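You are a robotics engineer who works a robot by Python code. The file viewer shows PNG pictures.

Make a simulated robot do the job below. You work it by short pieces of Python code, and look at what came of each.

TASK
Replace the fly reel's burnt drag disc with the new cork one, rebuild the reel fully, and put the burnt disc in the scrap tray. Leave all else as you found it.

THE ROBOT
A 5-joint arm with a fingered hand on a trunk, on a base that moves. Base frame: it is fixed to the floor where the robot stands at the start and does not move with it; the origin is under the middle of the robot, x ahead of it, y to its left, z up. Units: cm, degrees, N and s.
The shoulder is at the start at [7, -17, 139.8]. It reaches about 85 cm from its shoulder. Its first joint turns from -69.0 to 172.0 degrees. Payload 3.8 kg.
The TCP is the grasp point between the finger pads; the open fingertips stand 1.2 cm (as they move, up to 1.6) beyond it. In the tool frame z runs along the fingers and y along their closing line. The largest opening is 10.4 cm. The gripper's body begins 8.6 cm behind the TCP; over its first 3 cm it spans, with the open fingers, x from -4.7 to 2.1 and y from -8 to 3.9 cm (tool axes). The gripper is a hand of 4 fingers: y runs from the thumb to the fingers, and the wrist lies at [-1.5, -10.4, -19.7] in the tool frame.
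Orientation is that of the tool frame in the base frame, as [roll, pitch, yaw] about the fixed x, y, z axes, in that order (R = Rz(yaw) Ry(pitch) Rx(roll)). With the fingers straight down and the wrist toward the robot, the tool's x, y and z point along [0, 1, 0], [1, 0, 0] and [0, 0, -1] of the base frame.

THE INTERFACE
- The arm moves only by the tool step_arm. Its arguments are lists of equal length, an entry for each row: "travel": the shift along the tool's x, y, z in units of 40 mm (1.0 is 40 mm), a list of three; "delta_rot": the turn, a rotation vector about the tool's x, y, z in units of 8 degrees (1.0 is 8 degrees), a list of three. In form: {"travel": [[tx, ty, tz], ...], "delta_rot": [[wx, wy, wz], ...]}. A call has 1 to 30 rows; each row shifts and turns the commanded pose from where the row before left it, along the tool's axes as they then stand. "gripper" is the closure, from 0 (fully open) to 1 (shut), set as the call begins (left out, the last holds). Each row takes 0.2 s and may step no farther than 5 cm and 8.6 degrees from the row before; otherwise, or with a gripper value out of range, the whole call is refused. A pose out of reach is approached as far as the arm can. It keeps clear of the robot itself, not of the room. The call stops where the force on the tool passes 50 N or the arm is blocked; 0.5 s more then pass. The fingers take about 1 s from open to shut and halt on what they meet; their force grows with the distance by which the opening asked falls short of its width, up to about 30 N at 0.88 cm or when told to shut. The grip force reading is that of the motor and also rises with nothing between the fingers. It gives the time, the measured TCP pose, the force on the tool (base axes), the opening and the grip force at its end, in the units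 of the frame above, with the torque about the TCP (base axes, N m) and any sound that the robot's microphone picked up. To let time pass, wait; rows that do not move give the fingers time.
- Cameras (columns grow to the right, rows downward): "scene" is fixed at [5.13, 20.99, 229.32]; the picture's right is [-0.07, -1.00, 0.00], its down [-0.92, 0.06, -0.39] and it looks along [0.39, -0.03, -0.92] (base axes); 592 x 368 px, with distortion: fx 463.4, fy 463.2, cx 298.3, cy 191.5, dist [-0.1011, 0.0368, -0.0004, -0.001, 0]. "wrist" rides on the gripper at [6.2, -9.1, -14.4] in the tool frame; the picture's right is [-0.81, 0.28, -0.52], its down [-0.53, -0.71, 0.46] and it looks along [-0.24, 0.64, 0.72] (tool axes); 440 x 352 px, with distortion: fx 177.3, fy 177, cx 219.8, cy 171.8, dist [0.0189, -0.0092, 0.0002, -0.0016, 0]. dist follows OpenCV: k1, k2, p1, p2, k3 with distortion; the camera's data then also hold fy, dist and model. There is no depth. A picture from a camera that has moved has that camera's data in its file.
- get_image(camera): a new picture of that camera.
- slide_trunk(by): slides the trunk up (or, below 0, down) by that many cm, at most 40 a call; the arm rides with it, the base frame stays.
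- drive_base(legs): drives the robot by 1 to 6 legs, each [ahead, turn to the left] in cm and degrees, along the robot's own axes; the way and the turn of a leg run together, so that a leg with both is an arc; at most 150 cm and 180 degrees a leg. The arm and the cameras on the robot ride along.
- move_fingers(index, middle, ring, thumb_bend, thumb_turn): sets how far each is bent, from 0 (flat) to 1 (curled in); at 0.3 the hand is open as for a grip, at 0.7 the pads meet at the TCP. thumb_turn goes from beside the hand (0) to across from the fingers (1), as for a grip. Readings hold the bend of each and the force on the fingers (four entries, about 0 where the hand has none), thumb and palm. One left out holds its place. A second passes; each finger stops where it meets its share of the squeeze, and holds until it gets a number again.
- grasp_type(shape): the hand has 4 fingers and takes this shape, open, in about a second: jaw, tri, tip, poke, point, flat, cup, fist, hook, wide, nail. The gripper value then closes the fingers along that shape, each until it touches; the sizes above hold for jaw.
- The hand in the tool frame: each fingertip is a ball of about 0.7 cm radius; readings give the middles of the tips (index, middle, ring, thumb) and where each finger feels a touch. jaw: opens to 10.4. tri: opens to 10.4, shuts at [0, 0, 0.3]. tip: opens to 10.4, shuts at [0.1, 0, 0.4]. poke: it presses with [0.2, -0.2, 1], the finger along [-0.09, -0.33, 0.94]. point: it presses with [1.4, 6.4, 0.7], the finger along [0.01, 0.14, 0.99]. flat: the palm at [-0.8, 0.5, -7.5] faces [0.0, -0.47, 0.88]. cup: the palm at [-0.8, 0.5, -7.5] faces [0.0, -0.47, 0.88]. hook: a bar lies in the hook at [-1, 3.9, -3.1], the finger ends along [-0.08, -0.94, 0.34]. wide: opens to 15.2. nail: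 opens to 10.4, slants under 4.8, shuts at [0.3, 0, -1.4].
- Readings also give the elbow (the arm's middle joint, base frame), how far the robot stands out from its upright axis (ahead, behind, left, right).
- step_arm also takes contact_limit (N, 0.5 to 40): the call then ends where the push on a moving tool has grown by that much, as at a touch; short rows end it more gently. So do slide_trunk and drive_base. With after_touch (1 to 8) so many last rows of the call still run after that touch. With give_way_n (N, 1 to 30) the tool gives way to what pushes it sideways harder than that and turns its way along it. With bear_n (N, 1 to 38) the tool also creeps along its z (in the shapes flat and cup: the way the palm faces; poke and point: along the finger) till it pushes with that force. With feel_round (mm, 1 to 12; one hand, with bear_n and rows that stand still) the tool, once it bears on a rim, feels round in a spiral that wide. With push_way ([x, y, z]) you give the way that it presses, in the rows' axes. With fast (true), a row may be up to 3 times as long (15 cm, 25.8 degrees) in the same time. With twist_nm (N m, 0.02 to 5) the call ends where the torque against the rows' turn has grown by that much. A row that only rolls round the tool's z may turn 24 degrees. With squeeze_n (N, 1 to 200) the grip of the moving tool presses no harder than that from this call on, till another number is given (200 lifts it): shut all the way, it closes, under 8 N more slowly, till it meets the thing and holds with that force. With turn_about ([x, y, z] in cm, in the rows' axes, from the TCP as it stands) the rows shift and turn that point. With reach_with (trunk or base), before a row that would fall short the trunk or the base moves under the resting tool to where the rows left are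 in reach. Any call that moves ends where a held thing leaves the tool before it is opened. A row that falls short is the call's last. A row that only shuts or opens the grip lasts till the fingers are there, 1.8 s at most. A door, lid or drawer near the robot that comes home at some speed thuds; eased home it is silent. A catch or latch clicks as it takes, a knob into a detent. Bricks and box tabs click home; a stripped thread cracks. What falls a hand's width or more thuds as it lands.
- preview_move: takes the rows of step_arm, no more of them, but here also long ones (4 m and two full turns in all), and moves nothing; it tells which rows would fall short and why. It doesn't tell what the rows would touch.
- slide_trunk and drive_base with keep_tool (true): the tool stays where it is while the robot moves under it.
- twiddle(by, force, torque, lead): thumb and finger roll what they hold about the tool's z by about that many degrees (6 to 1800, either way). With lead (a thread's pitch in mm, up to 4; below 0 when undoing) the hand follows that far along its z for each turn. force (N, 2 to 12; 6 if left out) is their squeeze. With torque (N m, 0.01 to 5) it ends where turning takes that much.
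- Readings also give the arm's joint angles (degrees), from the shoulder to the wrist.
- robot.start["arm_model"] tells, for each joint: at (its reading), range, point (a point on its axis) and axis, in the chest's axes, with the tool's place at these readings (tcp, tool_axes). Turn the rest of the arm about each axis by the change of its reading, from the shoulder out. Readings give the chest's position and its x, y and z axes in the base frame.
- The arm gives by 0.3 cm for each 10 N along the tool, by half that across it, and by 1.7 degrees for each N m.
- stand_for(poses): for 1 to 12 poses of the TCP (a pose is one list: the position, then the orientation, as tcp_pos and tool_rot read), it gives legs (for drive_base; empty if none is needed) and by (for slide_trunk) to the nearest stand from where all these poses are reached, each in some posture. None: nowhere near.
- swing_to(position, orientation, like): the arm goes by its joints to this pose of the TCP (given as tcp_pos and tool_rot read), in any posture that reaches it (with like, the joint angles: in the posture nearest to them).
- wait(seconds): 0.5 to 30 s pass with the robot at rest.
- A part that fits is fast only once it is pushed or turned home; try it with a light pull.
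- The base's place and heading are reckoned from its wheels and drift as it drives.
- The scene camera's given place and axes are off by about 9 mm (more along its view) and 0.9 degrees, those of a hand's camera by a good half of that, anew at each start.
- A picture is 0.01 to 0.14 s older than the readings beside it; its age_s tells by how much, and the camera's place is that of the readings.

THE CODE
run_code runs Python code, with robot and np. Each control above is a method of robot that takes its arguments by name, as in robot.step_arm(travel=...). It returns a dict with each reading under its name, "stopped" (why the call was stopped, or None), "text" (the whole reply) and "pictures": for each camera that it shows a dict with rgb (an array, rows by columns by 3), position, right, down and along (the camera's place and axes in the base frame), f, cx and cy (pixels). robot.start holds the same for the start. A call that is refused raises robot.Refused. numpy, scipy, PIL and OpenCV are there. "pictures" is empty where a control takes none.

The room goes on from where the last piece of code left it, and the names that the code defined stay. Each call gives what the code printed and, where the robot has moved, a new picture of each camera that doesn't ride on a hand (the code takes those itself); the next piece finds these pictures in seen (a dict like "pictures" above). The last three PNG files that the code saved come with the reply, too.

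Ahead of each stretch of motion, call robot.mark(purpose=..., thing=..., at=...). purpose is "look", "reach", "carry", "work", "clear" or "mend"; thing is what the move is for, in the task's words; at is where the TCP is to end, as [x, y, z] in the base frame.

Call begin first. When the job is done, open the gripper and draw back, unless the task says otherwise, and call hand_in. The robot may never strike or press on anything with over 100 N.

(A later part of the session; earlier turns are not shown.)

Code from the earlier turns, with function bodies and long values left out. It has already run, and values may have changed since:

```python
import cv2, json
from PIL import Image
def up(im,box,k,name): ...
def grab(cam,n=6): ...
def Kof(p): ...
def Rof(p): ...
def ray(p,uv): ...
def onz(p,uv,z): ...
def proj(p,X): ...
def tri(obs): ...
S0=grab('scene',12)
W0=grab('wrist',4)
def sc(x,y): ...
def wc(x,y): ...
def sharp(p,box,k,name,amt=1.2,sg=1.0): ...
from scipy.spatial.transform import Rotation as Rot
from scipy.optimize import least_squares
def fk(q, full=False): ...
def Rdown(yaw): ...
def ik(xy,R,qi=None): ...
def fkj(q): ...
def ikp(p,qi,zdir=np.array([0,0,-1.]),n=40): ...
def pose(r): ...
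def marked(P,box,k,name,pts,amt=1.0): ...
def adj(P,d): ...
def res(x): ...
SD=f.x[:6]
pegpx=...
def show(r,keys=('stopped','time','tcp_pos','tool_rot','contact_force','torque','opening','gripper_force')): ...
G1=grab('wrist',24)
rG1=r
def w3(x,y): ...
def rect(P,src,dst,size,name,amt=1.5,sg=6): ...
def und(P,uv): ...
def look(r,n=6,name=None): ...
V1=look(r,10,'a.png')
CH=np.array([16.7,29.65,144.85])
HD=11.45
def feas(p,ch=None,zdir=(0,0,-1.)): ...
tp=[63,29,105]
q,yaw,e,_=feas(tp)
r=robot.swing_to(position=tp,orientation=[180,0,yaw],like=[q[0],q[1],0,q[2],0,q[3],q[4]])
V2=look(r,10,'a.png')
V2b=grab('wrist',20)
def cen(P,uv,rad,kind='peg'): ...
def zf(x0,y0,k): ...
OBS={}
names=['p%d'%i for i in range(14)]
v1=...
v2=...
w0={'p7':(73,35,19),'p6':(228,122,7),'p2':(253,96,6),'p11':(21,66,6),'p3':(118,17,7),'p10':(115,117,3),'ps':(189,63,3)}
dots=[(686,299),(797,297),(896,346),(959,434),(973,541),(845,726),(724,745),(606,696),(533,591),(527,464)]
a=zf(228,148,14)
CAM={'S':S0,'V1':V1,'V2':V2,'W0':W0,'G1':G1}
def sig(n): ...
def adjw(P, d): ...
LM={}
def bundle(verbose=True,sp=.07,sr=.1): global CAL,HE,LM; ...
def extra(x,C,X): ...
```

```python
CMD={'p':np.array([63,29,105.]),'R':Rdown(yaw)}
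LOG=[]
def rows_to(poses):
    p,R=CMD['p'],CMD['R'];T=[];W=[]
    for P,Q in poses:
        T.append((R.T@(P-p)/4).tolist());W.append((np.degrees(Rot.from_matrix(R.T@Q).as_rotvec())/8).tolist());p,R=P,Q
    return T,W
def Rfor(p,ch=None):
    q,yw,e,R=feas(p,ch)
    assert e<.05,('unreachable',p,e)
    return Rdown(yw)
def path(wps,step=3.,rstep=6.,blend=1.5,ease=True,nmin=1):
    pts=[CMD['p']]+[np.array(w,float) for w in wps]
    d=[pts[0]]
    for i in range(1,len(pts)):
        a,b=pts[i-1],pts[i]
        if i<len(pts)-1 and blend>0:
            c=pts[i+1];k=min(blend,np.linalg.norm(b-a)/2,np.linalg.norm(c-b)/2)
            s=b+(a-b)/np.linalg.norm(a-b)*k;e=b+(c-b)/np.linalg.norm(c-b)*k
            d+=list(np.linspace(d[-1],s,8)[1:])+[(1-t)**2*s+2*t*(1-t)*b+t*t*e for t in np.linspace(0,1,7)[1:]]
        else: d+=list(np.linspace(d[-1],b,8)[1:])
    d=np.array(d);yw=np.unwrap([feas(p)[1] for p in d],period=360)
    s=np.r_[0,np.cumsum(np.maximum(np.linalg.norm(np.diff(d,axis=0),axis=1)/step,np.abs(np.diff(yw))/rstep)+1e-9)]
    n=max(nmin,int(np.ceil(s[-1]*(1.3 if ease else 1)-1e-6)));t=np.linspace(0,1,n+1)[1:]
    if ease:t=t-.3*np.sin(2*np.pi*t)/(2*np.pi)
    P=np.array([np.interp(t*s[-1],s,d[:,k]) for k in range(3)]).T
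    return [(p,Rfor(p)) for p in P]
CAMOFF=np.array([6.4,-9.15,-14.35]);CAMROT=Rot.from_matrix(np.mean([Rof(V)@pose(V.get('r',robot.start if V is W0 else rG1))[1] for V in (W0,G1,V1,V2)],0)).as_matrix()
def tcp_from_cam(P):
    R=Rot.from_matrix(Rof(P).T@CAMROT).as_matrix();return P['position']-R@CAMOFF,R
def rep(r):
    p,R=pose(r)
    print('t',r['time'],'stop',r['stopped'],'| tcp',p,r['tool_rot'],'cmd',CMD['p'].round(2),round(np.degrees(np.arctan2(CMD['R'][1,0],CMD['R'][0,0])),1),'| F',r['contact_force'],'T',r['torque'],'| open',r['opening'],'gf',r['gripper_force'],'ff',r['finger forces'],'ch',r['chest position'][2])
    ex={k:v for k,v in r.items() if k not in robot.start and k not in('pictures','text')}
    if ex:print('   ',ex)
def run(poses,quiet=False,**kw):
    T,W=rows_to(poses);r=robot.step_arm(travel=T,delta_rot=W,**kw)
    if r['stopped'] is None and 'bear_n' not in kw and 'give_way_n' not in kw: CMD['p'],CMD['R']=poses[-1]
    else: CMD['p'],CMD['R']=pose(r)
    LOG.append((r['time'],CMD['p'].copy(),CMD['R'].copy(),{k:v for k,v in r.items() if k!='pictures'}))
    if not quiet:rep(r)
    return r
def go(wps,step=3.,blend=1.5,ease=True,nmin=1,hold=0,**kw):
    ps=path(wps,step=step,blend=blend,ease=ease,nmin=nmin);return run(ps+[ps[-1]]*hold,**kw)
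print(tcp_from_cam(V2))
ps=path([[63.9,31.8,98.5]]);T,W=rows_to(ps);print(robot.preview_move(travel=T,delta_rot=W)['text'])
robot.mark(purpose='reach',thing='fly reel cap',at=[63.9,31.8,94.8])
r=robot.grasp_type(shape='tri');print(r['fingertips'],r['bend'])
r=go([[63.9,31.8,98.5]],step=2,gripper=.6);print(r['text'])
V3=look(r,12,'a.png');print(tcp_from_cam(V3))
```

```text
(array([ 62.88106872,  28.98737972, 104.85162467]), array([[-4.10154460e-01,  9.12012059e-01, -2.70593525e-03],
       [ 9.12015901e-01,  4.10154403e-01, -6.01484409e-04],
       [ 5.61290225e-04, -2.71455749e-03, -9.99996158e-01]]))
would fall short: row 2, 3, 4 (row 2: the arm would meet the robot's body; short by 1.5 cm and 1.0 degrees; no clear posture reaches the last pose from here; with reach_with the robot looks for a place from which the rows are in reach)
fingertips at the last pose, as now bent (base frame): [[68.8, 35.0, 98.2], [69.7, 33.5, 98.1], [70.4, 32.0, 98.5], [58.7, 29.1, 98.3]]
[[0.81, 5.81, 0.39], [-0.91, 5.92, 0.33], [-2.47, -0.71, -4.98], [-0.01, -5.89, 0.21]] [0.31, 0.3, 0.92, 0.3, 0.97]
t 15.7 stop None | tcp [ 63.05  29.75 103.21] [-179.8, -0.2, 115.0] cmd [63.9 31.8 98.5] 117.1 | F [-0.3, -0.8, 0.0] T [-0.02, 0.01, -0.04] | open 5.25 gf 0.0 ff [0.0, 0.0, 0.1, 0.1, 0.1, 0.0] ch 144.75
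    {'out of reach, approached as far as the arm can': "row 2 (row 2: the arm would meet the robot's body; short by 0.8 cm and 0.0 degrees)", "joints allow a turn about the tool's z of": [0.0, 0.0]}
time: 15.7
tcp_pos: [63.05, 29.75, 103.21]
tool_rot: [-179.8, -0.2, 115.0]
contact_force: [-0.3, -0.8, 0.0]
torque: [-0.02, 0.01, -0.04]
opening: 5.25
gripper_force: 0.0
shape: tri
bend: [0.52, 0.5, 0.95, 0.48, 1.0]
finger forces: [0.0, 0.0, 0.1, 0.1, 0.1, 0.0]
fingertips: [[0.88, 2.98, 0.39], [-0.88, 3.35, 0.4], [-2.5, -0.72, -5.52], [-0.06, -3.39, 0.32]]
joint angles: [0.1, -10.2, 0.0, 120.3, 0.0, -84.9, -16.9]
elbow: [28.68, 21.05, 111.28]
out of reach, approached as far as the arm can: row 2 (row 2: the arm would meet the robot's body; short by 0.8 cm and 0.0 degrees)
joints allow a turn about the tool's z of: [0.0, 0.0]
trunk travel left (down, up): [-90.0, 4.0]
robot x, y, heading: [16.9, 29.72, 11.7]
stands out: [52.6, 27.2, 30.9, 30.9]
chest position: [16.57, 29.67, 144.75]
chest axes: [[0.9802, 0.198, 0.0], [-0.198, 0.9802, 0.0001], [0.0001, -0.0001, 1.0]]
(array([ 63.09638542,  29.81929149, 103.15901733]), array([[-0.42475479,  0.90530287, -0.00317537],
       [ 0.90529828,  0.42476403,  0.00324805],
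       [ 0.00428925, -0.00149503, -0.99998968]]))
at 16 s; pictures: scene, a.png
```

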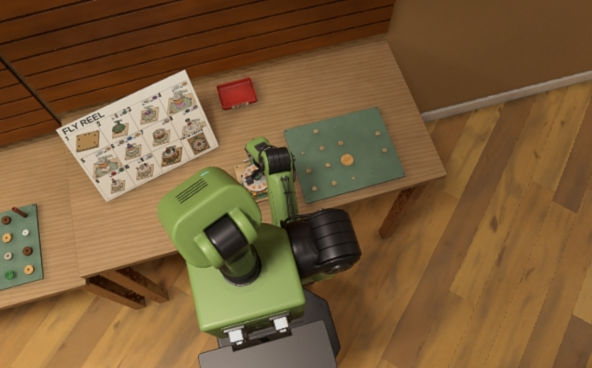

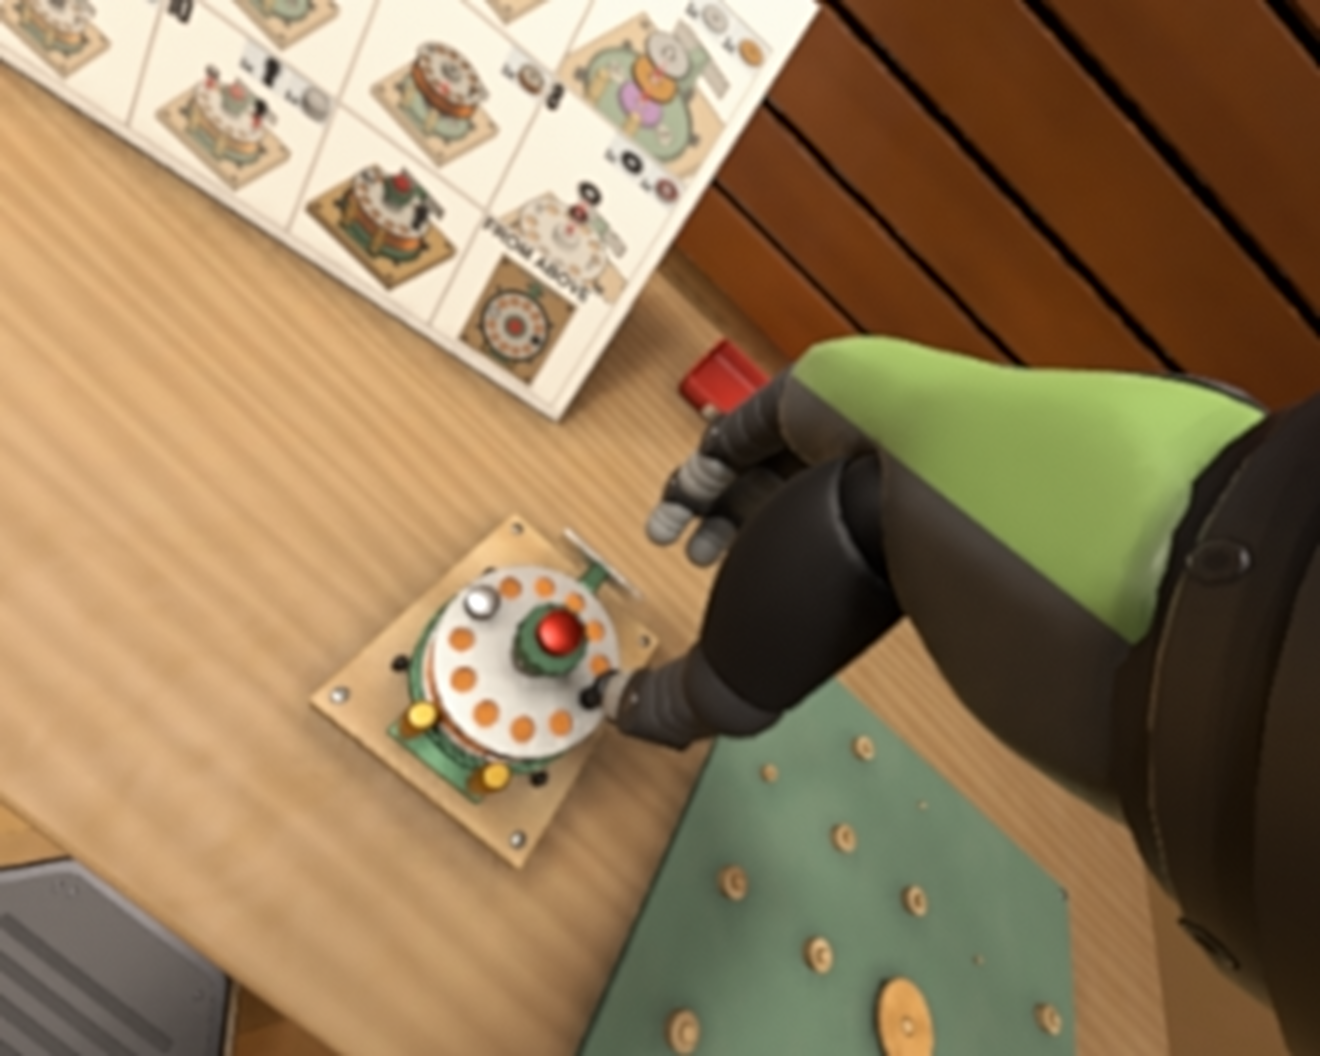

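```python
robot.mark(purpose='mend',thing='stand at the fly reel',at=[62.8,34.2,103.2])
r=robot.drive_base(legs=[[0,5.5]]);print(r['text'])
V4=look(r,12,'a.png');print(tcp_from_cam(V4))
CMD['p'],CMD['R']=pose(r)
ca=np.array(r['chest axes']);print(np.degrees(np.arctan2(ca[0,1],ca[0,0])))
```

```text
time: 16.9
tcp_pos: [62.98, 34.25, 103.16]
tool_rot: [-179.9, -0.2, 120.7]
contact_force: [0.1, 0.0, 0.4]
torque: [0.04, 0.04, -0.01]
opening: 4.19
gripper_force: 0.1
shape: tri
bend: [0.54, 0.55, 0.95, 0.54, 1.0]
finger forces: [0.0, 0.0, 0.1, 0.1, 0.1, 0.1]
fingertips: [[0.89, 2.74, 0.36], [-0.96, 2.72, 0.28], [-2.5, -0.72, -5.52], [0.04, -2.81, 0.3]]
joint angles: [0.1, -10.2, 0.0, 120.3, 0.0, -84.8, -16.9]
elbow: [29.45, 22.01, 111.35]
trunk travel left (down, up): [-90.0, 4.0]
robot x, y, heading: [16.22, 30.02, 17.3]
stands out: [52.3, 27.2, 30.9, 30.9]
chest position: [16.6, 29.56, 144.7]
chest axes: [[0.9564, 0.292, 0.0003], [-0.292, 0.9564, 0.0007], [-0.0001, -0.0007, 1.0]]
(array([ 62.89834489,  34.21309367, 103.15957299]), array([[-5.10453352e-01,  8.59901651e-01, -2.55447216e-03],
       [ 8.59898541e-01,  5.10458906e-01,  2.49096464e-03],
       [ 3.44593768e-03, -9.25065631e-04, -9.99993635e-01]]))
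16.978037589163787
at 17 s; pictures: scene, a.png
```

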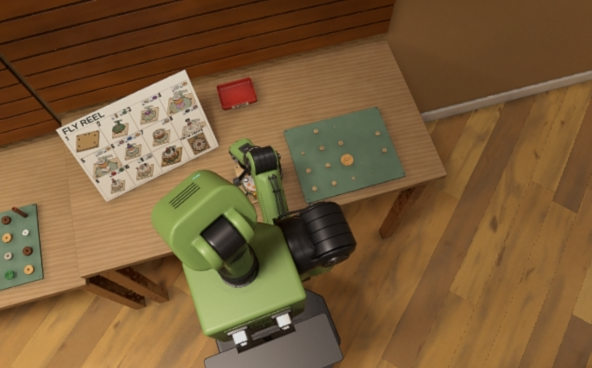

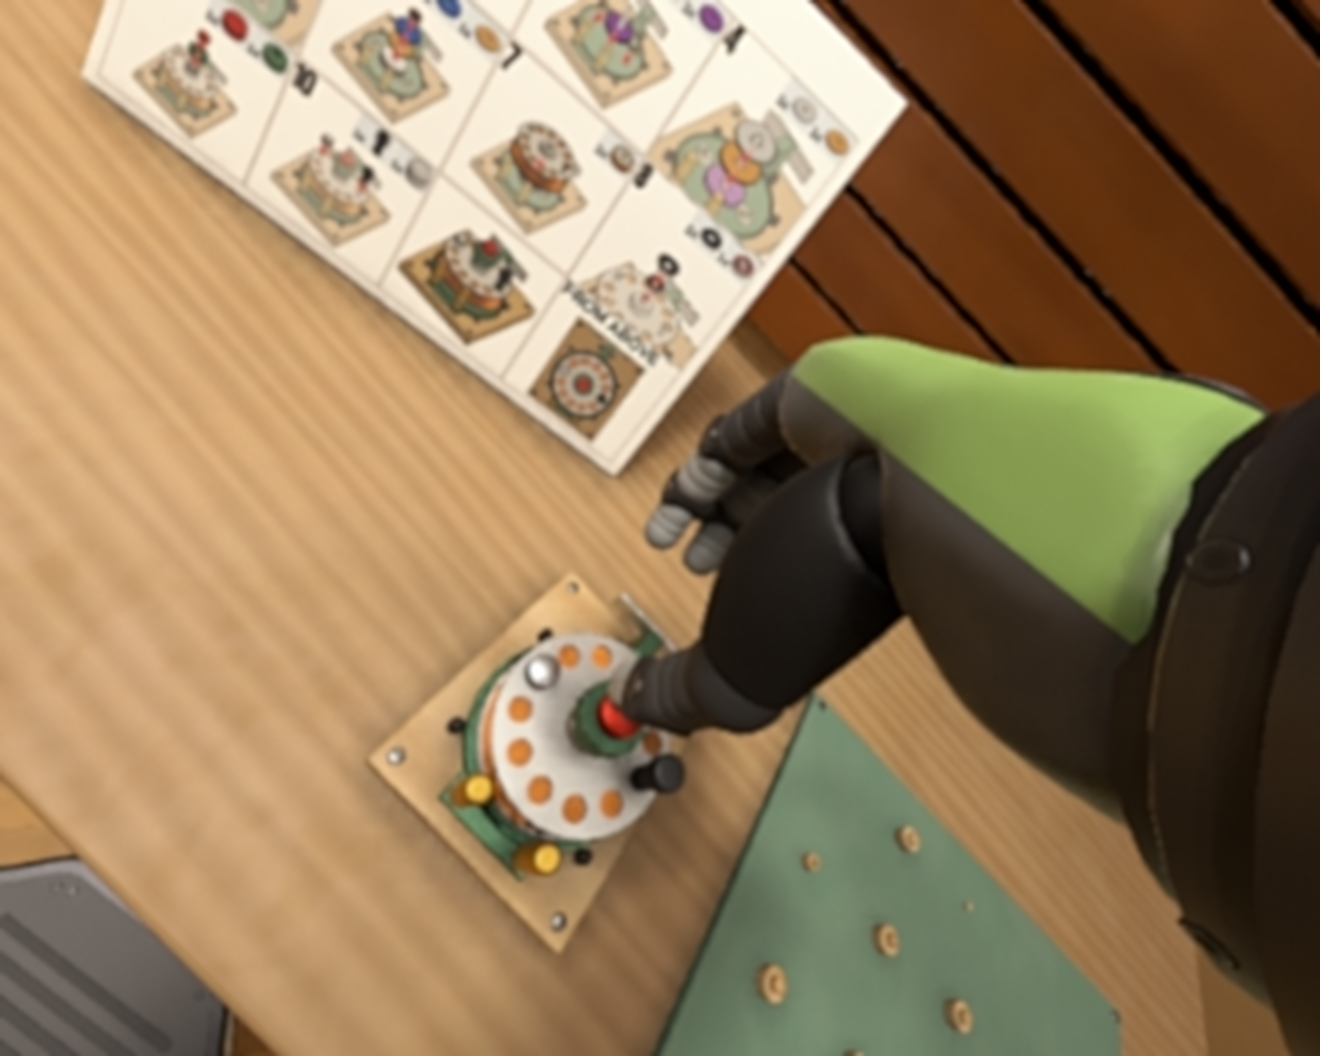

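```python
CH=np.array([16.6,29.63,144.75]);HD=17.02
CMD['p']=np.array([62.94,34.23,103.16]);CMD['R']=Rdown(120.7)
print(feas(CMD['p'])[:2])
def prev(wps,**kw):
    ps=path(wps,**kw);T,W=rows_to(ps);t=robot.preview_move(travel=T,delta_rot=W)['text'];return t
print(prev([[64,31.8,98.3],[64,31.8,88.5]]))
print(prev([[64,31.8,98.3],[64,31.8,101],[60.1,13,96],[60.1,13,88.5],[61.6,6.3,93],[64.5,-7,92],[64.5,-7,88.5]]))
def camof(P): return adj(P,HE)
KIND={'p':'peg','d':'orange','s':'screw'}
RADS={'p1':.3,'p10':.3,'ps':.3,'p5':.6,'p11':.6,'p7':2.3}
def detect(P,names,C=None,tol=2.5):
    C=C or camof(P);o={}
    for n in names:
        uv=proj(C,LM[n])[0];c=Rof(C)@(LM[n]-C['position'])
        if c[2]<3:continue
        rr=RADS.get(n,.9) if n[0]=='p' else .55 if n[0]=='d' else .42
        circ=proj(C,LM[n]+rr*np.array([[np.cos(t),np.sin(t),0] for t in np.arange(0,6.28,.4)]))
        rad=np.linalg.norm(circ-uv,axis=1).max()+(1.0 if n[0]=='d' else 1.6)
        if not(rad+2<uv[0]<438-rad and rad+2<uv[1]<350-rad):continue
        try:
            with np.errstate(all='ignore'): q=cen(P,uv,rad,KIND[n[0]])
        except Exception: continue
        if np.isfinite(q).all() and np.linalg.norm(q-uv)<tol:o[n]=q
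    return o
robot.mark(purpose='reach',thing='fly reel cap',at=[64,31.8,94.8])
r=go([[64,31.8,98.3]],step=2)
V5=look(r,12);print(tcp_from_cam(V5)[0])
marked(V5,(100,130,400,352),4,'a.png',proj(camof(V5),np.array(list(LM.values()))))
```

```text
(array([ -0.13603183, -10.02266013, 120.45023469, -84.50616376,
       -16.79500488]), np.float64(120.5552840097965))
every row is in reach
fingertips at the last pose, as now bent (base frame): [[66.2, 33.8, 88.1], [66.8, 32.1, 88.2], [64.3, 29.3, 94.0], [61.4, 30.8, 88.2]]
Traceback (most recent call last):
  File "code16", line 7, in <module>
    print(prev([[64,31.8,98.3],[64,31.8,101],[60.1,13,96],[60.1,13,88.5],[61.6,6.3,93],[64.5,-7,92],[64.5,-7,88.5]]))
          ~~~~^^^^^^^^^^^^^^^^^^^^^^^^^^^^^^^^^^^^^^^^^^^^^^^^^^^^^^^^^^^^^^^^^^^^^^^^^^^^^^^^^^^^^^^^^^^^^^^^^^^^^^
  File "code16", line 5, in prev
    ps=path(wps,**kw);T,W=rows_to(ps);t=robot.preview_move(travel=T,delta_rot=W)['text'];return t
                                        ~~~~~~~~~~~~~~~~~~^^^^^^^^^^^^^^^^^^^^^^
Refused: travel must be a list of 1 to 30 entries
at 17 s; pictures: scene
```

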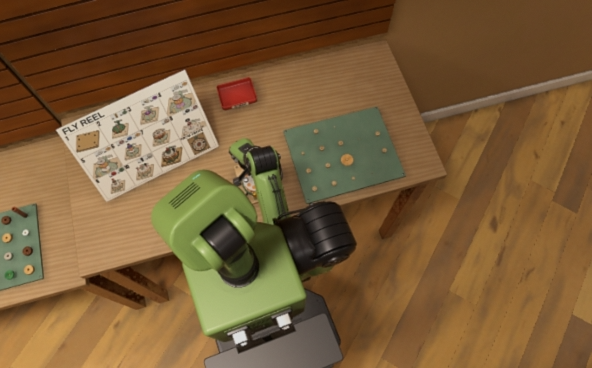

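```python
print(prev([[64,31.8,98.3],[64,31.8,101],[60.1,13,96],[60.1,13,88.5]]))
def camof(P): return adj(P,HE)
KIND={'p':'peg','d':'orange','s':'screw'}
RADS={'p1':.3,'p10':.3,'ps':.3,'p5':.6,'p11':.6,'p7':2.3}
def detect(P,names,C=None,tol=2.5):
    C=C or camof(P);o={}
    for n in names:
        uv=proj(C,LM[n])[0];c=Rof(C)@(LM[n]-C['position'])
        if c[2]<3:continue
        rr=RADS.get(n,.9) if n[0]=='p' else .55 if n[0]=='d' else .42
        circ=proj(C,LM[n]+rr*np.array([[np.cos(t),np.sin(t),0] for t in np.arange(0,6.28,.4)]))
        rad=np.linalg.norm(circ-uv,axis=1).max()+(1.0 if n[0]=='d' else 1.6)
        if not(rad+2<uv[0]<438-rad and rad+2<uv[1]<350-rad):continue
        try:
            with np.errstate(all='ignore'): q=cen(P,uv,rad,KIND[n[0]])
        except Exception: continue
        if np.isfinite(q).all() and np.linalg.norm(q-uv)<tol:o[n]=q
    return o
robot.mark(purpose='reach',thing='fly reel cap',at=[64,31.8,94.8])
r=go([[64,31.8,98.3]],step=2)
V5=look(r,12);print(tcp_from_cam(V5)[0])
marked(V5,(100,130,400,352),4,'a.png',proj(camof(V5),np.array(list(LM.values()))))
```

```text
every row is in reach
fingertips at the last pose, as now bent (base frame): [[62.8, 13.9, 88.1], [62.7, 12.1, 88.2], [59.2, 10.6, 94.0], [57.2, 13.2, 88.2]]
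t 18.2 stop None | tcp [63.96 31.93 98.23] [-179.6, -0.1, 114.0] cmd [64.  31.8 98.3] 113.9 | F [-0.3, -0.5, 0.2] T [0.01, 0.01, 0.0] | open 4.19 gf 0.1 ff [0.0, 0.0, 0.0, 0.0, 0.1, 0.0] ch 144.63
    {"joints allow a turn about the tool's z of": [0.0, 0.0]}
[64.06430228 31.89754703 98.33762146]
at 18 s; pictures: scene, a.png
```

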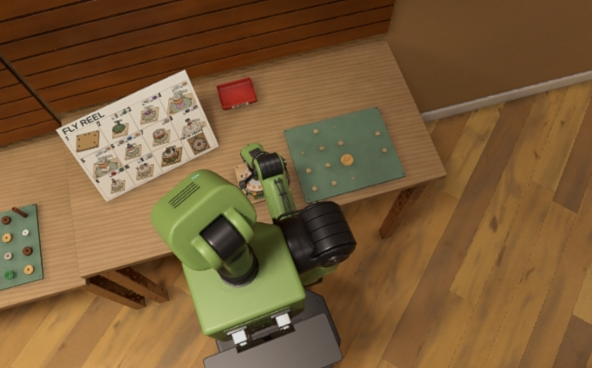

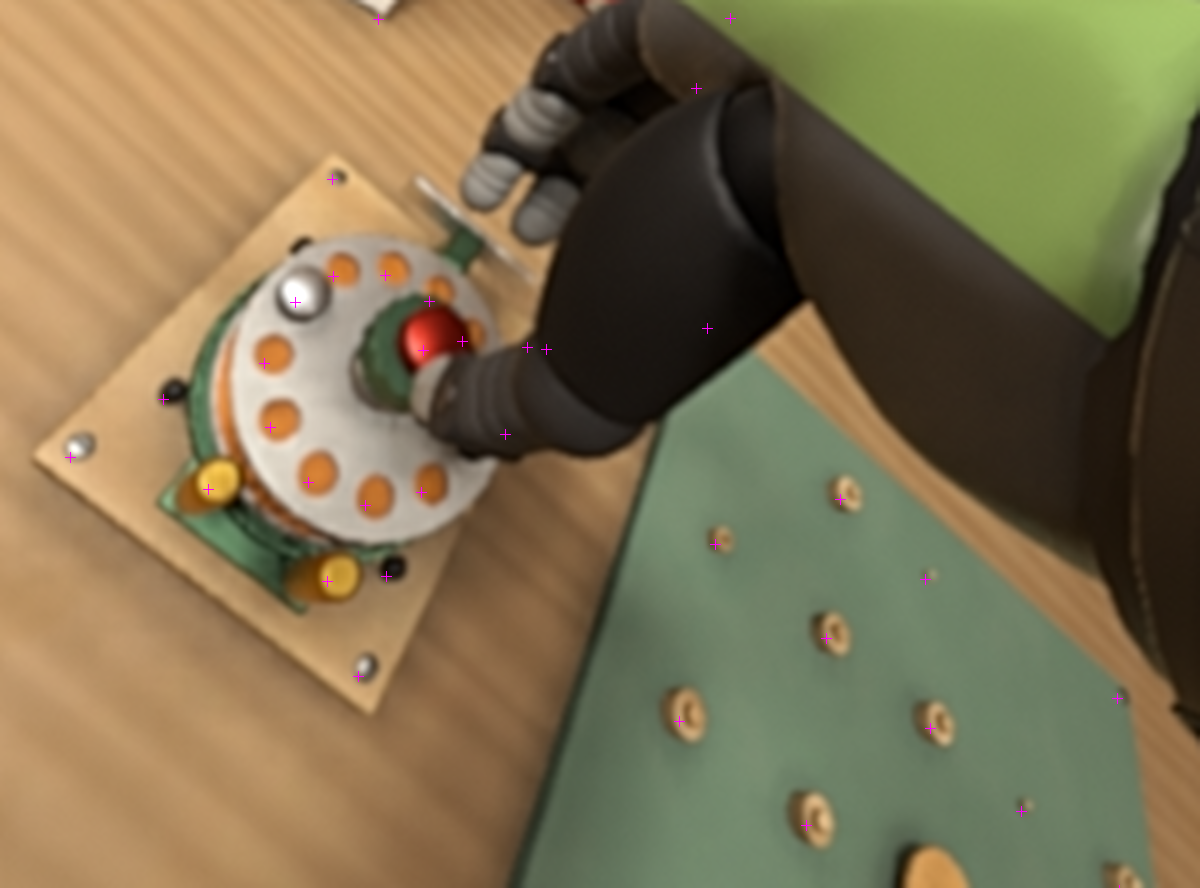

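```python
def fproj(P,X):
    c=(np.atleast_2d(X)-P['position'])@Rof(P).T;x=c[:,0]/c[:,2];y=c[:,1]/c[:,2];k1,k2,p1,p2,k3=P['dist'];r2=x*x+y*y;g=1+k1*r2+k2*r2*r2
    return np.c_[P['f']*(x*g+2*p1*x*y+p2*(r2+2*x*x))+P['cx'],P['fy']*(y*g+p1*(r2+2*y*y)+2*p2*x*y)+P['cy']]
proj=lambda P,X:fproj(P,np.array(X,float))
pg=['p%d'%i for i in range(14)]+['ps'];dn=['d%d'%i for i in (0,1,2,3,5,6,7,8,9)];sn=['sBL','sBR','sFL','sFR']
CAM.update(V3=V3,V4=V4,V5=V5)
OBS['V3']=detect(V3,pg+['d0','d1','d5','d6','d7','d8','d9']+sn,tol=4)
OBS['V4']=detect(V4,pg+['d1','d5','d6','d7','d8','d9','sBL','sFL','sFR'],tol=4)
OBS['V5']=detect(V5,pg+['d1','d6','d7','d8','d9','sBL','sFL','sFR'],tol=4.5)
a=zf(100,130,4)
OBS['V5'].update(brL=a(218,481),brR=a(339,577),cap=a(436,340),cw=a(302,293),kFL=a(173,391),kFR=a(392,568))
OBS['V3'].update(brL=w3(423,715),brR=w3(496,776),cap=w3(560,632),cw=w3(481,602),kFL=w3(400,663),kFR=w3(539,778))
OBS['V4'].update(brL=w3(478,789),brR=w3(545,858),cw=w3(541,670),kFL=w3(457,726),kFR=w3(583,857),hd=w3(667,773))
for v in('V3','V4','V5'):print(v,list(OBS[v]))
GRP={'W0':0,'G1':1,'V1':2,'V2':2,'V3':2};GS=np.array([[1.5]*3,[1.5]*3,[.3,.3,.3]])
def shift(P,d):
    Q=dict(P);Rz=Rot.from_euler('z',d[2],degrees=True).as_matrix();Q['right'],Q['down'],Q['along']=Rof(P)@Rz.T;Q['position']=CH+Rz@(P['position']-CH)+np.r_[d[:2],0];return Q
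TIPOBS=[]
def tipcam(he):
    P=dict(V5);P['position']=CAMOFF.copy();P['right'],P['down'],P['along']=CAMROT;return adj(P,he)
def bundle(verbose=True,sp=.07,sr=.12):
    global HE,CAL,LM
    vs=list(OBS);cnt={}
    for v in vs:
        for n in OBS[v]:cnt[n]=cnt.get(n,0)+1
    L=[n for n in cnt if cnt[n]>=2]
    X0=np.array([LM[n] if n in LM else tri([(adj(S0,SD) if v=='S' else CAM[v],OBS[v][n]) for v in vs if n in OBS[v]])[0] for n in L])
    idx={v:[L.index(n) for n in OBS[v] if n in L] for v in vs}
    uv={v:np.array([OBS[v][n] for n in OBS[v] if n in L],float) for v in vs}
    sg={v:np.array([sig(n)*(.6 if v=='S' else 1) for n in OBS[v] if n in L])[:,None] for v in vs}
    nv=len(vs);o=15+6*nv
    def cams(x):
        C={}
        for i,v in enumerate(vs):
            d=x[15+6*i:21+6*i]
            C[v]=adj(CAM[v],d) if v=='S' else adj(CAM[v],x[:6]+d)
            if v in GRP:C[v]=shift(C[v],x[6+3*GRP[v]:9+3*GRP[v]])
        return C
    gs=[([i for i,n in enumerate(L) if n in g],s_) for g,s_ in((dn,.02),(sn,.03),(['mBL','mBR','mFL','mFR'],.05),(['p0','p2','p3','p4','p6','p8','p9','p12','p13'],.03))]
    def res(x):
        C=cams(x);X=x[o:].reshape(-1,3);r=[x[:3]/.4,x[3:6]/.6,x[6:15]/GS.ravel()]
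        for i,v in enumerate(vs):
            d=x[15+6*i:21+6*i];r+=[d[:3]/(2 if v=='S' else sp),d[3:]/(2 if v=='S' else sr)]
            r.append(((fproj(C[v],X[idx[v]])-uv[v])/sg[v]).ravel())
        for g,s_ in gs:r.append((X[g,2]-X[g,2].mean())/s_)
        if TIPOBS:
            r.append(((fproj(tipcam(x[:6]),np.array([t[0] for t in TIPOBS]))-np.array([t[1] for t in TIPOBS]))/np.array([t[2] for t in TIPOBS])[:,None]).ravel())
        r+=extra(x,C,dict(zip(L,X)))
        return np.concatenate(r)
    x0=np.r_[HE,np.zeros(o-6),X0.ravel()];x0[15+6*vs.index('S'):21+6*vs.index('S')]=SD
    f=least_squares(res,x0,loss='soft_l1',f_scale=2,max_nfev=25)
    HE=f.x[:6];CAL=cams(f.x);X=f.x[o:].reshape(-1,3);LM.update(zip(L,X))
    cov=np.linalg.inv(f.jac.T@f.jac)
    print('cost',round(f.cost,1),'HE',HE.round(2),'+-',np.sqrt(np.diag(cov))[:6].round(2),'grp',f.x[12:15].round(2))
    if verbose:
        for i,v in enumerate(vs):
            e=proj(CAL[v],X[idx[v]])-uv[v];print(v,f.x[15+6*i:21+6*i].round(2),'rms',np.sqrt((e**2).mean()).round(2),[(L[j],ee.round(1).tolist()) for j,ee in zip(idx[v],e) if np.abs(ee).max()>2.5*sig(L[j])])
        for n in L:print(n,LM[n].round(2),end='; ')
        print()
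    return f
f=bundle()
def circ_fit(P):
    A=np.c_[2*P[:,:2],np.ones(len(P))];s=np.linalg.lstsq(A,(P[:,:2]**2).sum(1),rcond=None)[0];return s[:2],np.sqrt(s[2]+s[:2]@s[:2])
print('spool centre',circ_fit(np.array([LM[n] for n in dn])))
def ball(C,X,rad=.7):
    d=X-C['position'];d/=np.linalg.norm(d);a=np.cross(d,[1,0,0]);a/=np.linalg.norm(a);b=np.cross(d,a)
    return proj(C,[X+rad*(np.cos(t)*a+np.sin(t)*b) for t in np.linspace(0,6.283,24)])
def ring(C,X,rad): return proj(C,[np.array(X)+rad*np.array([np.cos(t),np.sin(t),0]) for t in np.linspace(0,6.283,48)])
def drawn(P,box,k,name,curves=(),pts=(),amt=1.,gam=1.):
    x0,y0,x1,y1=box;f=P['rgbf'] if 'rgbf' in P else P['rgb'].astype(np.float32)
    f=255*(f/255)**gam
    c=cv2.resize(f[y0:y1,x0:x1],None,fx=k,fy=k,interpolation=cv2.INTER_LANCZOS4)
    c=np.clip(c+amt*(c-cv2.GaussianBlur(c,(0,0),k)),0,255).astype(np.uint8).copy()
    cols=[(255,0,255),(0,255,255),(255,255,0),(0,255,0)]
    for i,cu in enumerate(curves):
        q=((np.array(cu)-[x0,y0]+.5)*k-.5)*16;cv2.polylines(c,[q.round().astype(np.int32)],False,cols[i%4],1,cv2.LINE_AA,4)
    for u,v in pts: cv2.drawMarker(c,(int(round((u-x0+.5)*k-.5)),int(round((v-y0+.5)*k-.5))),(255,0,255),cv2.MARKER_CROSS,10,1)
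    if name:Image.fromarray(c).save(name)
    return c
tc=tipcam(HE);ft=np.array(r['fingertips'])
drawn(V5,(170,150,270,250),12,'a.png',[ball(tc,ft[i]) for i in(0,1,3)],gam=.7)
ft0=np.array(V2['r']['fingertips']);drawn(V2,(180,140,260,290),8,'b.png',[ball(tc,ft0[i]) for i in(0,1,3)],gam=.7)
```

```text
V3 ['p0', 'p1', 'p2', 'p3', 'p4', 'p5', 'p8', 'p9', 'ps', 'd0', 'd1', 'd5', 'd6', 'd7', 'd8', 'd9', 'sBL', 'sBR', 'sFL', 'sFR', 'brL', 'brR', 'cap', 'cw', 'kFL', 'kFR']
V4 ['p0', 'p1', 'p3', 'p4', 'p5', 'p9', 'd1', 'd5', 'd6', 'd7', 'd8', 'd9', 'sBL', 'sFL', 'sFR', 'brL', 'brR', 'cw', 'kFL', 'kFR', 'hd']
V5 ['p0', 'p1', 'p3', 'p4', 'p5', 'p8', 'p9', 'ps', 'd1', 'd6', 'd7', 'd8', 'd9', 'sBL', 'sFL', 'sFR', 'brL', 'brR', 'cap', 'cw', 'kFL', 'kFR']
cost 39.5 HE [ 0.18  0.28  0.06 -0.11  0.39 -0.11] +- [0.38 0.39 0.38 0.2  0.17 0.2 ] grp [ 0.1   0.02 -0.02]
S [-0.01  0.41 -1.81  1.99  0.36  0.18] rms 0.17 []
V1 [-0.01 -0.02 -0.02 -0.01  0.02 -0.04] rms 0.54 []
V2 [ 0.07 -0.   -0.04 -0.06 -0.08  0.03] rms 0.25 []
W0 [-0.    0.    0.    0.   -0.01  0.01] rms 0.07 []
G1 [-0.    0.    0.01 -0.01  0.01 -0.01] rms 0.6 []
V3 [-0.02 -0.01  0.01  0.   -0.03  0.01] rms 0.1 []
V4 [ 0.02 -0.06  0.04 -0.04  0.03 -0.04] rms 0.13 []
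V5 [-0.05  0.1  -0.    0.1   0.08  0.03] rms 0.11 []
p0 [81.51 10.67 87.88]; p1 [82.98  4.03 87.57]; p2 [ 79.26 -10.76  87.88]; p3 [76.33  2.53 87.89]; p4 [74.83  9.18 87.88]; p5 [73.4  15.83 87.73]; p6 [ 72.65 -12.22  87.88]; p7 [69.62  1.03 88.24]; p8 [68.2   7.7  87.87]; p9 [66.73 14.35 87.87]; p10 [64.48 -7.07 87.54]; p11 [63.   -0.45 87.78]; p12 [61.54  6.2  87.88]; p13 [60.07 12.86 87.88]; sBL [69.64 38.57 87.84]; sBR [72.07 27.77 87.84]; sFL [56.8  35.62 87.84]; sFR [59.21 24.98 87.83]; brL [58.28 32.41 91.38]; brR [59.17 28.32 91.42]; cap [63.82 31.54 95.13]; kFL [59.57 35.25 88.22]; kFR [61.51 26.37 88.33]; cw [63.08 35.1  92.  ]; hd [64.65 27.97 94.25]; mBL [82.6  21.14 87.29]; mBR [ 89.94 -11.78  87.28]; mFL [56.29 15.24 87.28]; mFR [ 63.54 -17.56  87.28]; shBR [78.69 44.68 86.73]; trFL [92.43 42.85 88.4 ]; trBL [101.8   45.12  88.92]; trBR [105.03  33.08  88.74]; trFR [95.67 30.99 88.38]; d0 [64.92 35.   91.53]; d1 [66.49 33.97 91.53]; d2 [67.25 32.28 91.53]; d3 [67.28 30.47 91.53]; d5 [62.74 28.09 91.53]; d6 [61.18 29.09 91.53]; d7 [60.31 30.73 91.53]; d8 [60.4  32.59 91.53]; d9 [61.4  34.16 91.53]; ps [77.81 -4.12 87.55]; cBR [73.02 27.03 87.59]; 
spool centre (array([63.81793592, 31.53057381]), np.float64(3.5932315375525095))
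at 18 s; pictures: a.png, b.png
```

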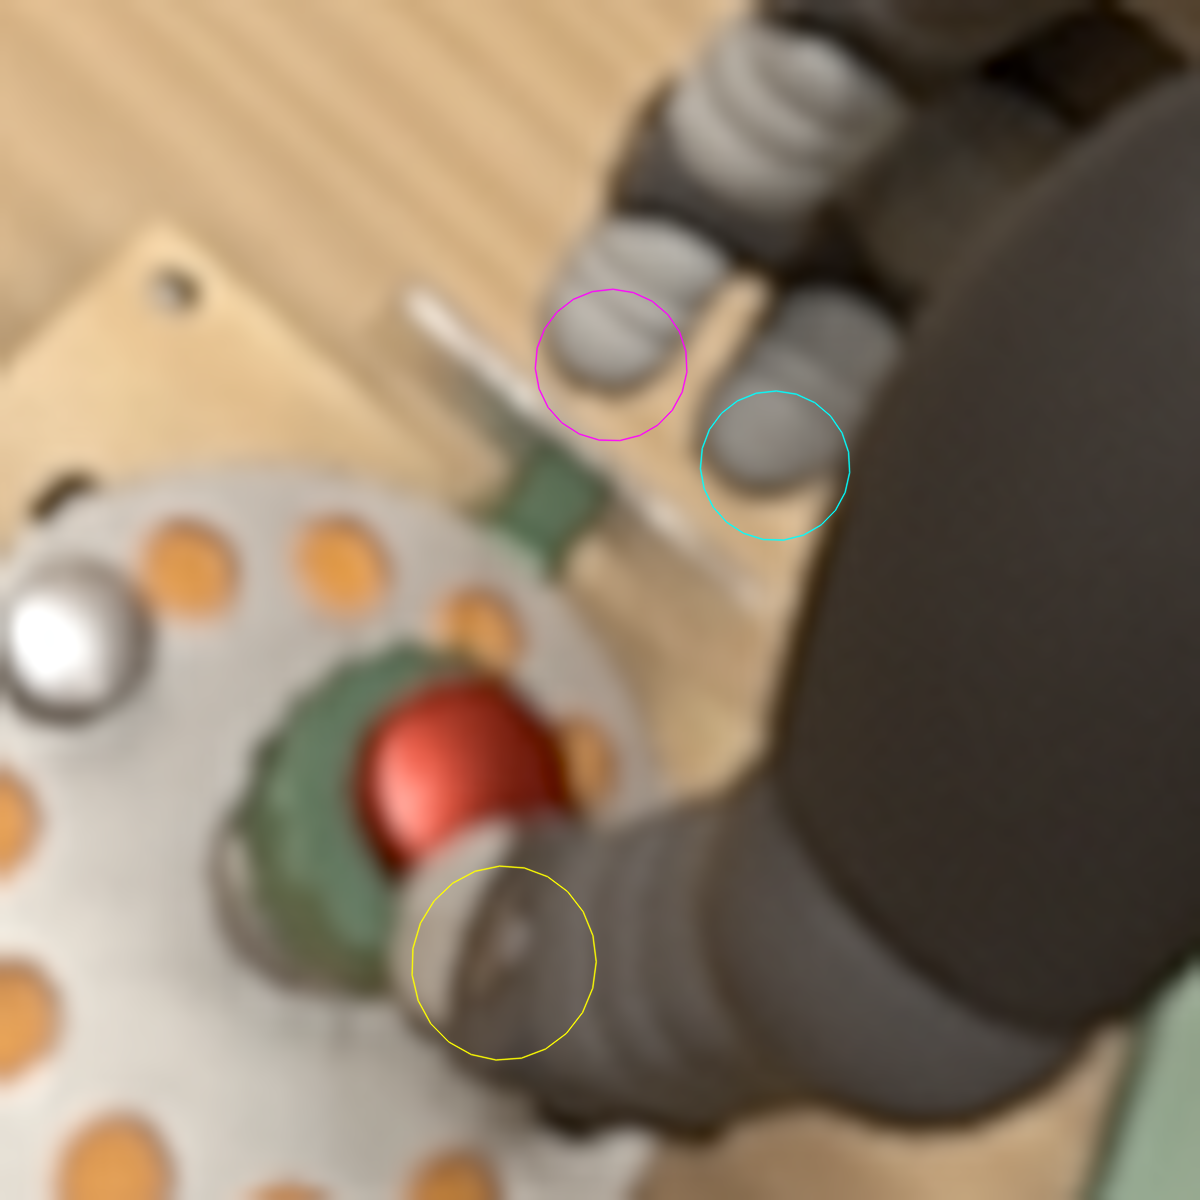

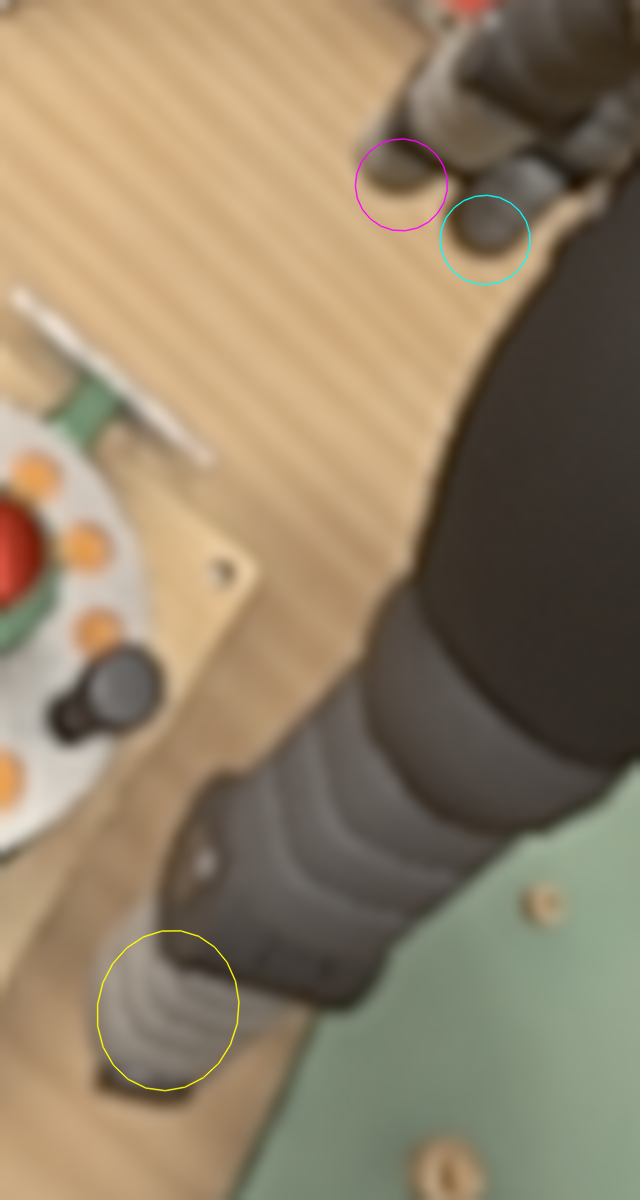

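```python
a=zf(170,150,12);b=zf(180,140,8)
TIPOBS=[(ft[0],a(612,322),1.),(ft[1],a(772,422),1.),(ft[3],a(490,930),1.3),(ft0[1],b(487,213),1.),(ft0[0],b(402,152),1.3)]
f=bundle(False)
AX=circ_fit(np.array([LM[n] for n in dn]))[0];print(AX,LM['cap'],LM['d1'],LM['p9'],LM['mFL'],LM['hd'],LM['cw'])
zs=LM['d1'][2]
def stack(C,spec): return [ring(C,np.r_[AX,z],rr) for z,rr in spec]
spec=[(zs,4.6),(zs+1.2,1.55),(zs+2.7,1.55),(zs+3.7,1.0)]
ims=[]
for v,bx in(('V2',(145,185,205,245)),('V3',(152,185,212,245)),('V4',(170,210,230,270)),('V5',(172,190,232,250))):
    ims.append(drawn(CAM[v],bx,11,None,stack(CAL[v],spec),gam=.7))
Image.fromarray(np.vstack([np.hstack(ims[:2]),np.hstack(ims[2:])])).save('a.png')
```

```text
cost 40.7 HE [ 0.2   0.64  0.36 -0.02  0.36 -0.19] +- [0.07 0.08 0.29 0.18 0.15 0.16] grp [ 0.11  0.02 -0.02]
[63.86908266 31.22955089] [63.87028395 31.24274384 94.74622562] [66.54564368 33.6595763  91.1517851 ] [66.73807634 14.05170642 87.49843989] [56.304575   14.95706522 86.90355194] [64.69725323 27.66546855 93.8695025 ] [63.14256097 34.79759786 91.62091803]
at 18 s; pictures: a.png
```

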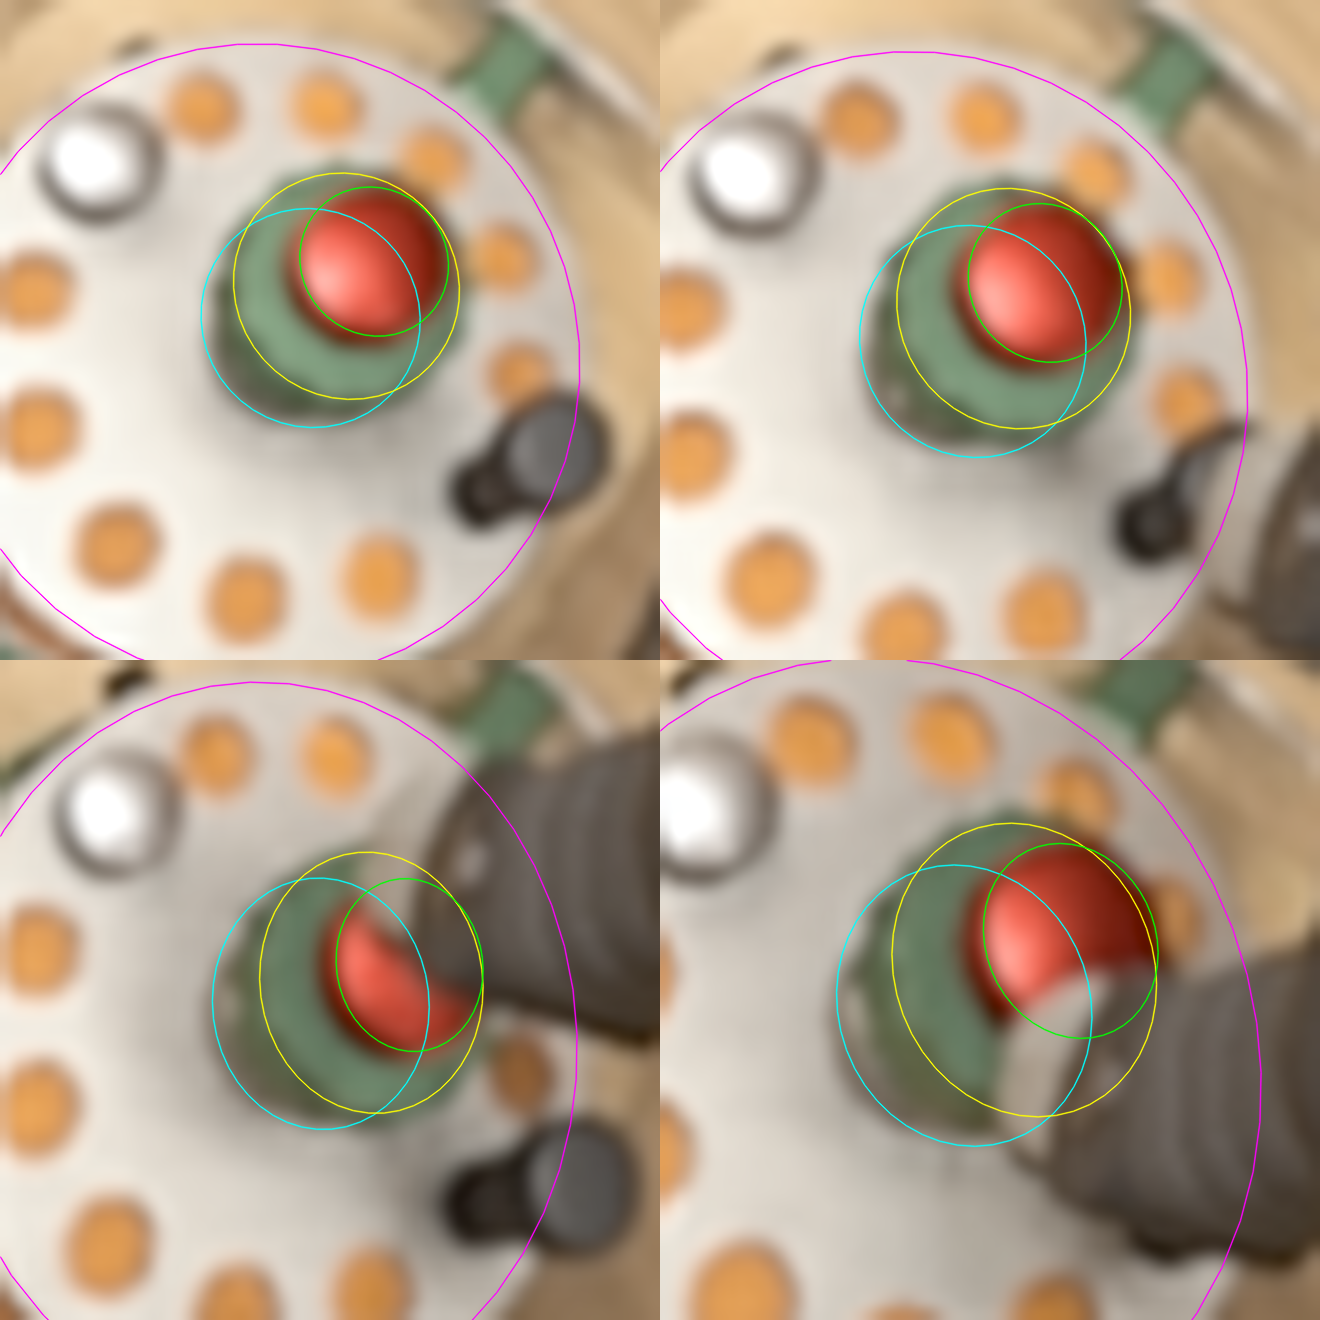

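```python
def gv(op): return float(np.clip(1-op/10.4,0,1))
r=go([[AX[0],AX[1],96.9],[AX[0],AX[1],95.7]],step=.8,gripper=gv(2.9),hold=1);print(r['fingertips'])
V6=look(r,10)
tc=tipcam(HE);ft=np.array(r['fingertips'])
drawn(V6,(160,150,270,260),10,'a.png',[ball(tc,ft[i]) for i in(0,1,3)]+[ring(camof(V6),np.r_[AX,zs+3.5],1.08)],gam=.7)
```

```text
t 19.6 stop None | tcp [63.75 31.26 95.68] [-179.6, 0.0, 112.6] cmd [63.87 31.23 95.7 ] 112.6 | F [0.3, 0.1, -0.2] T [-0.03, 0.03, -0.04] | open 2.97 gf 0.1 ff [0.0, 0.0, 0.0, 0.0, 0.0, 0.0] ch 144.63
    {"joints allow a turn about the tool's z of": [0.0, 0.0]}
[[0.73, 2.17, 0.46], [-0.88, 2.09, 0.33], [-2.49, -0.7, -5.59], [-0.04, -2.17, 0.29]]
at 20 s; pictures: scene, a.png
```

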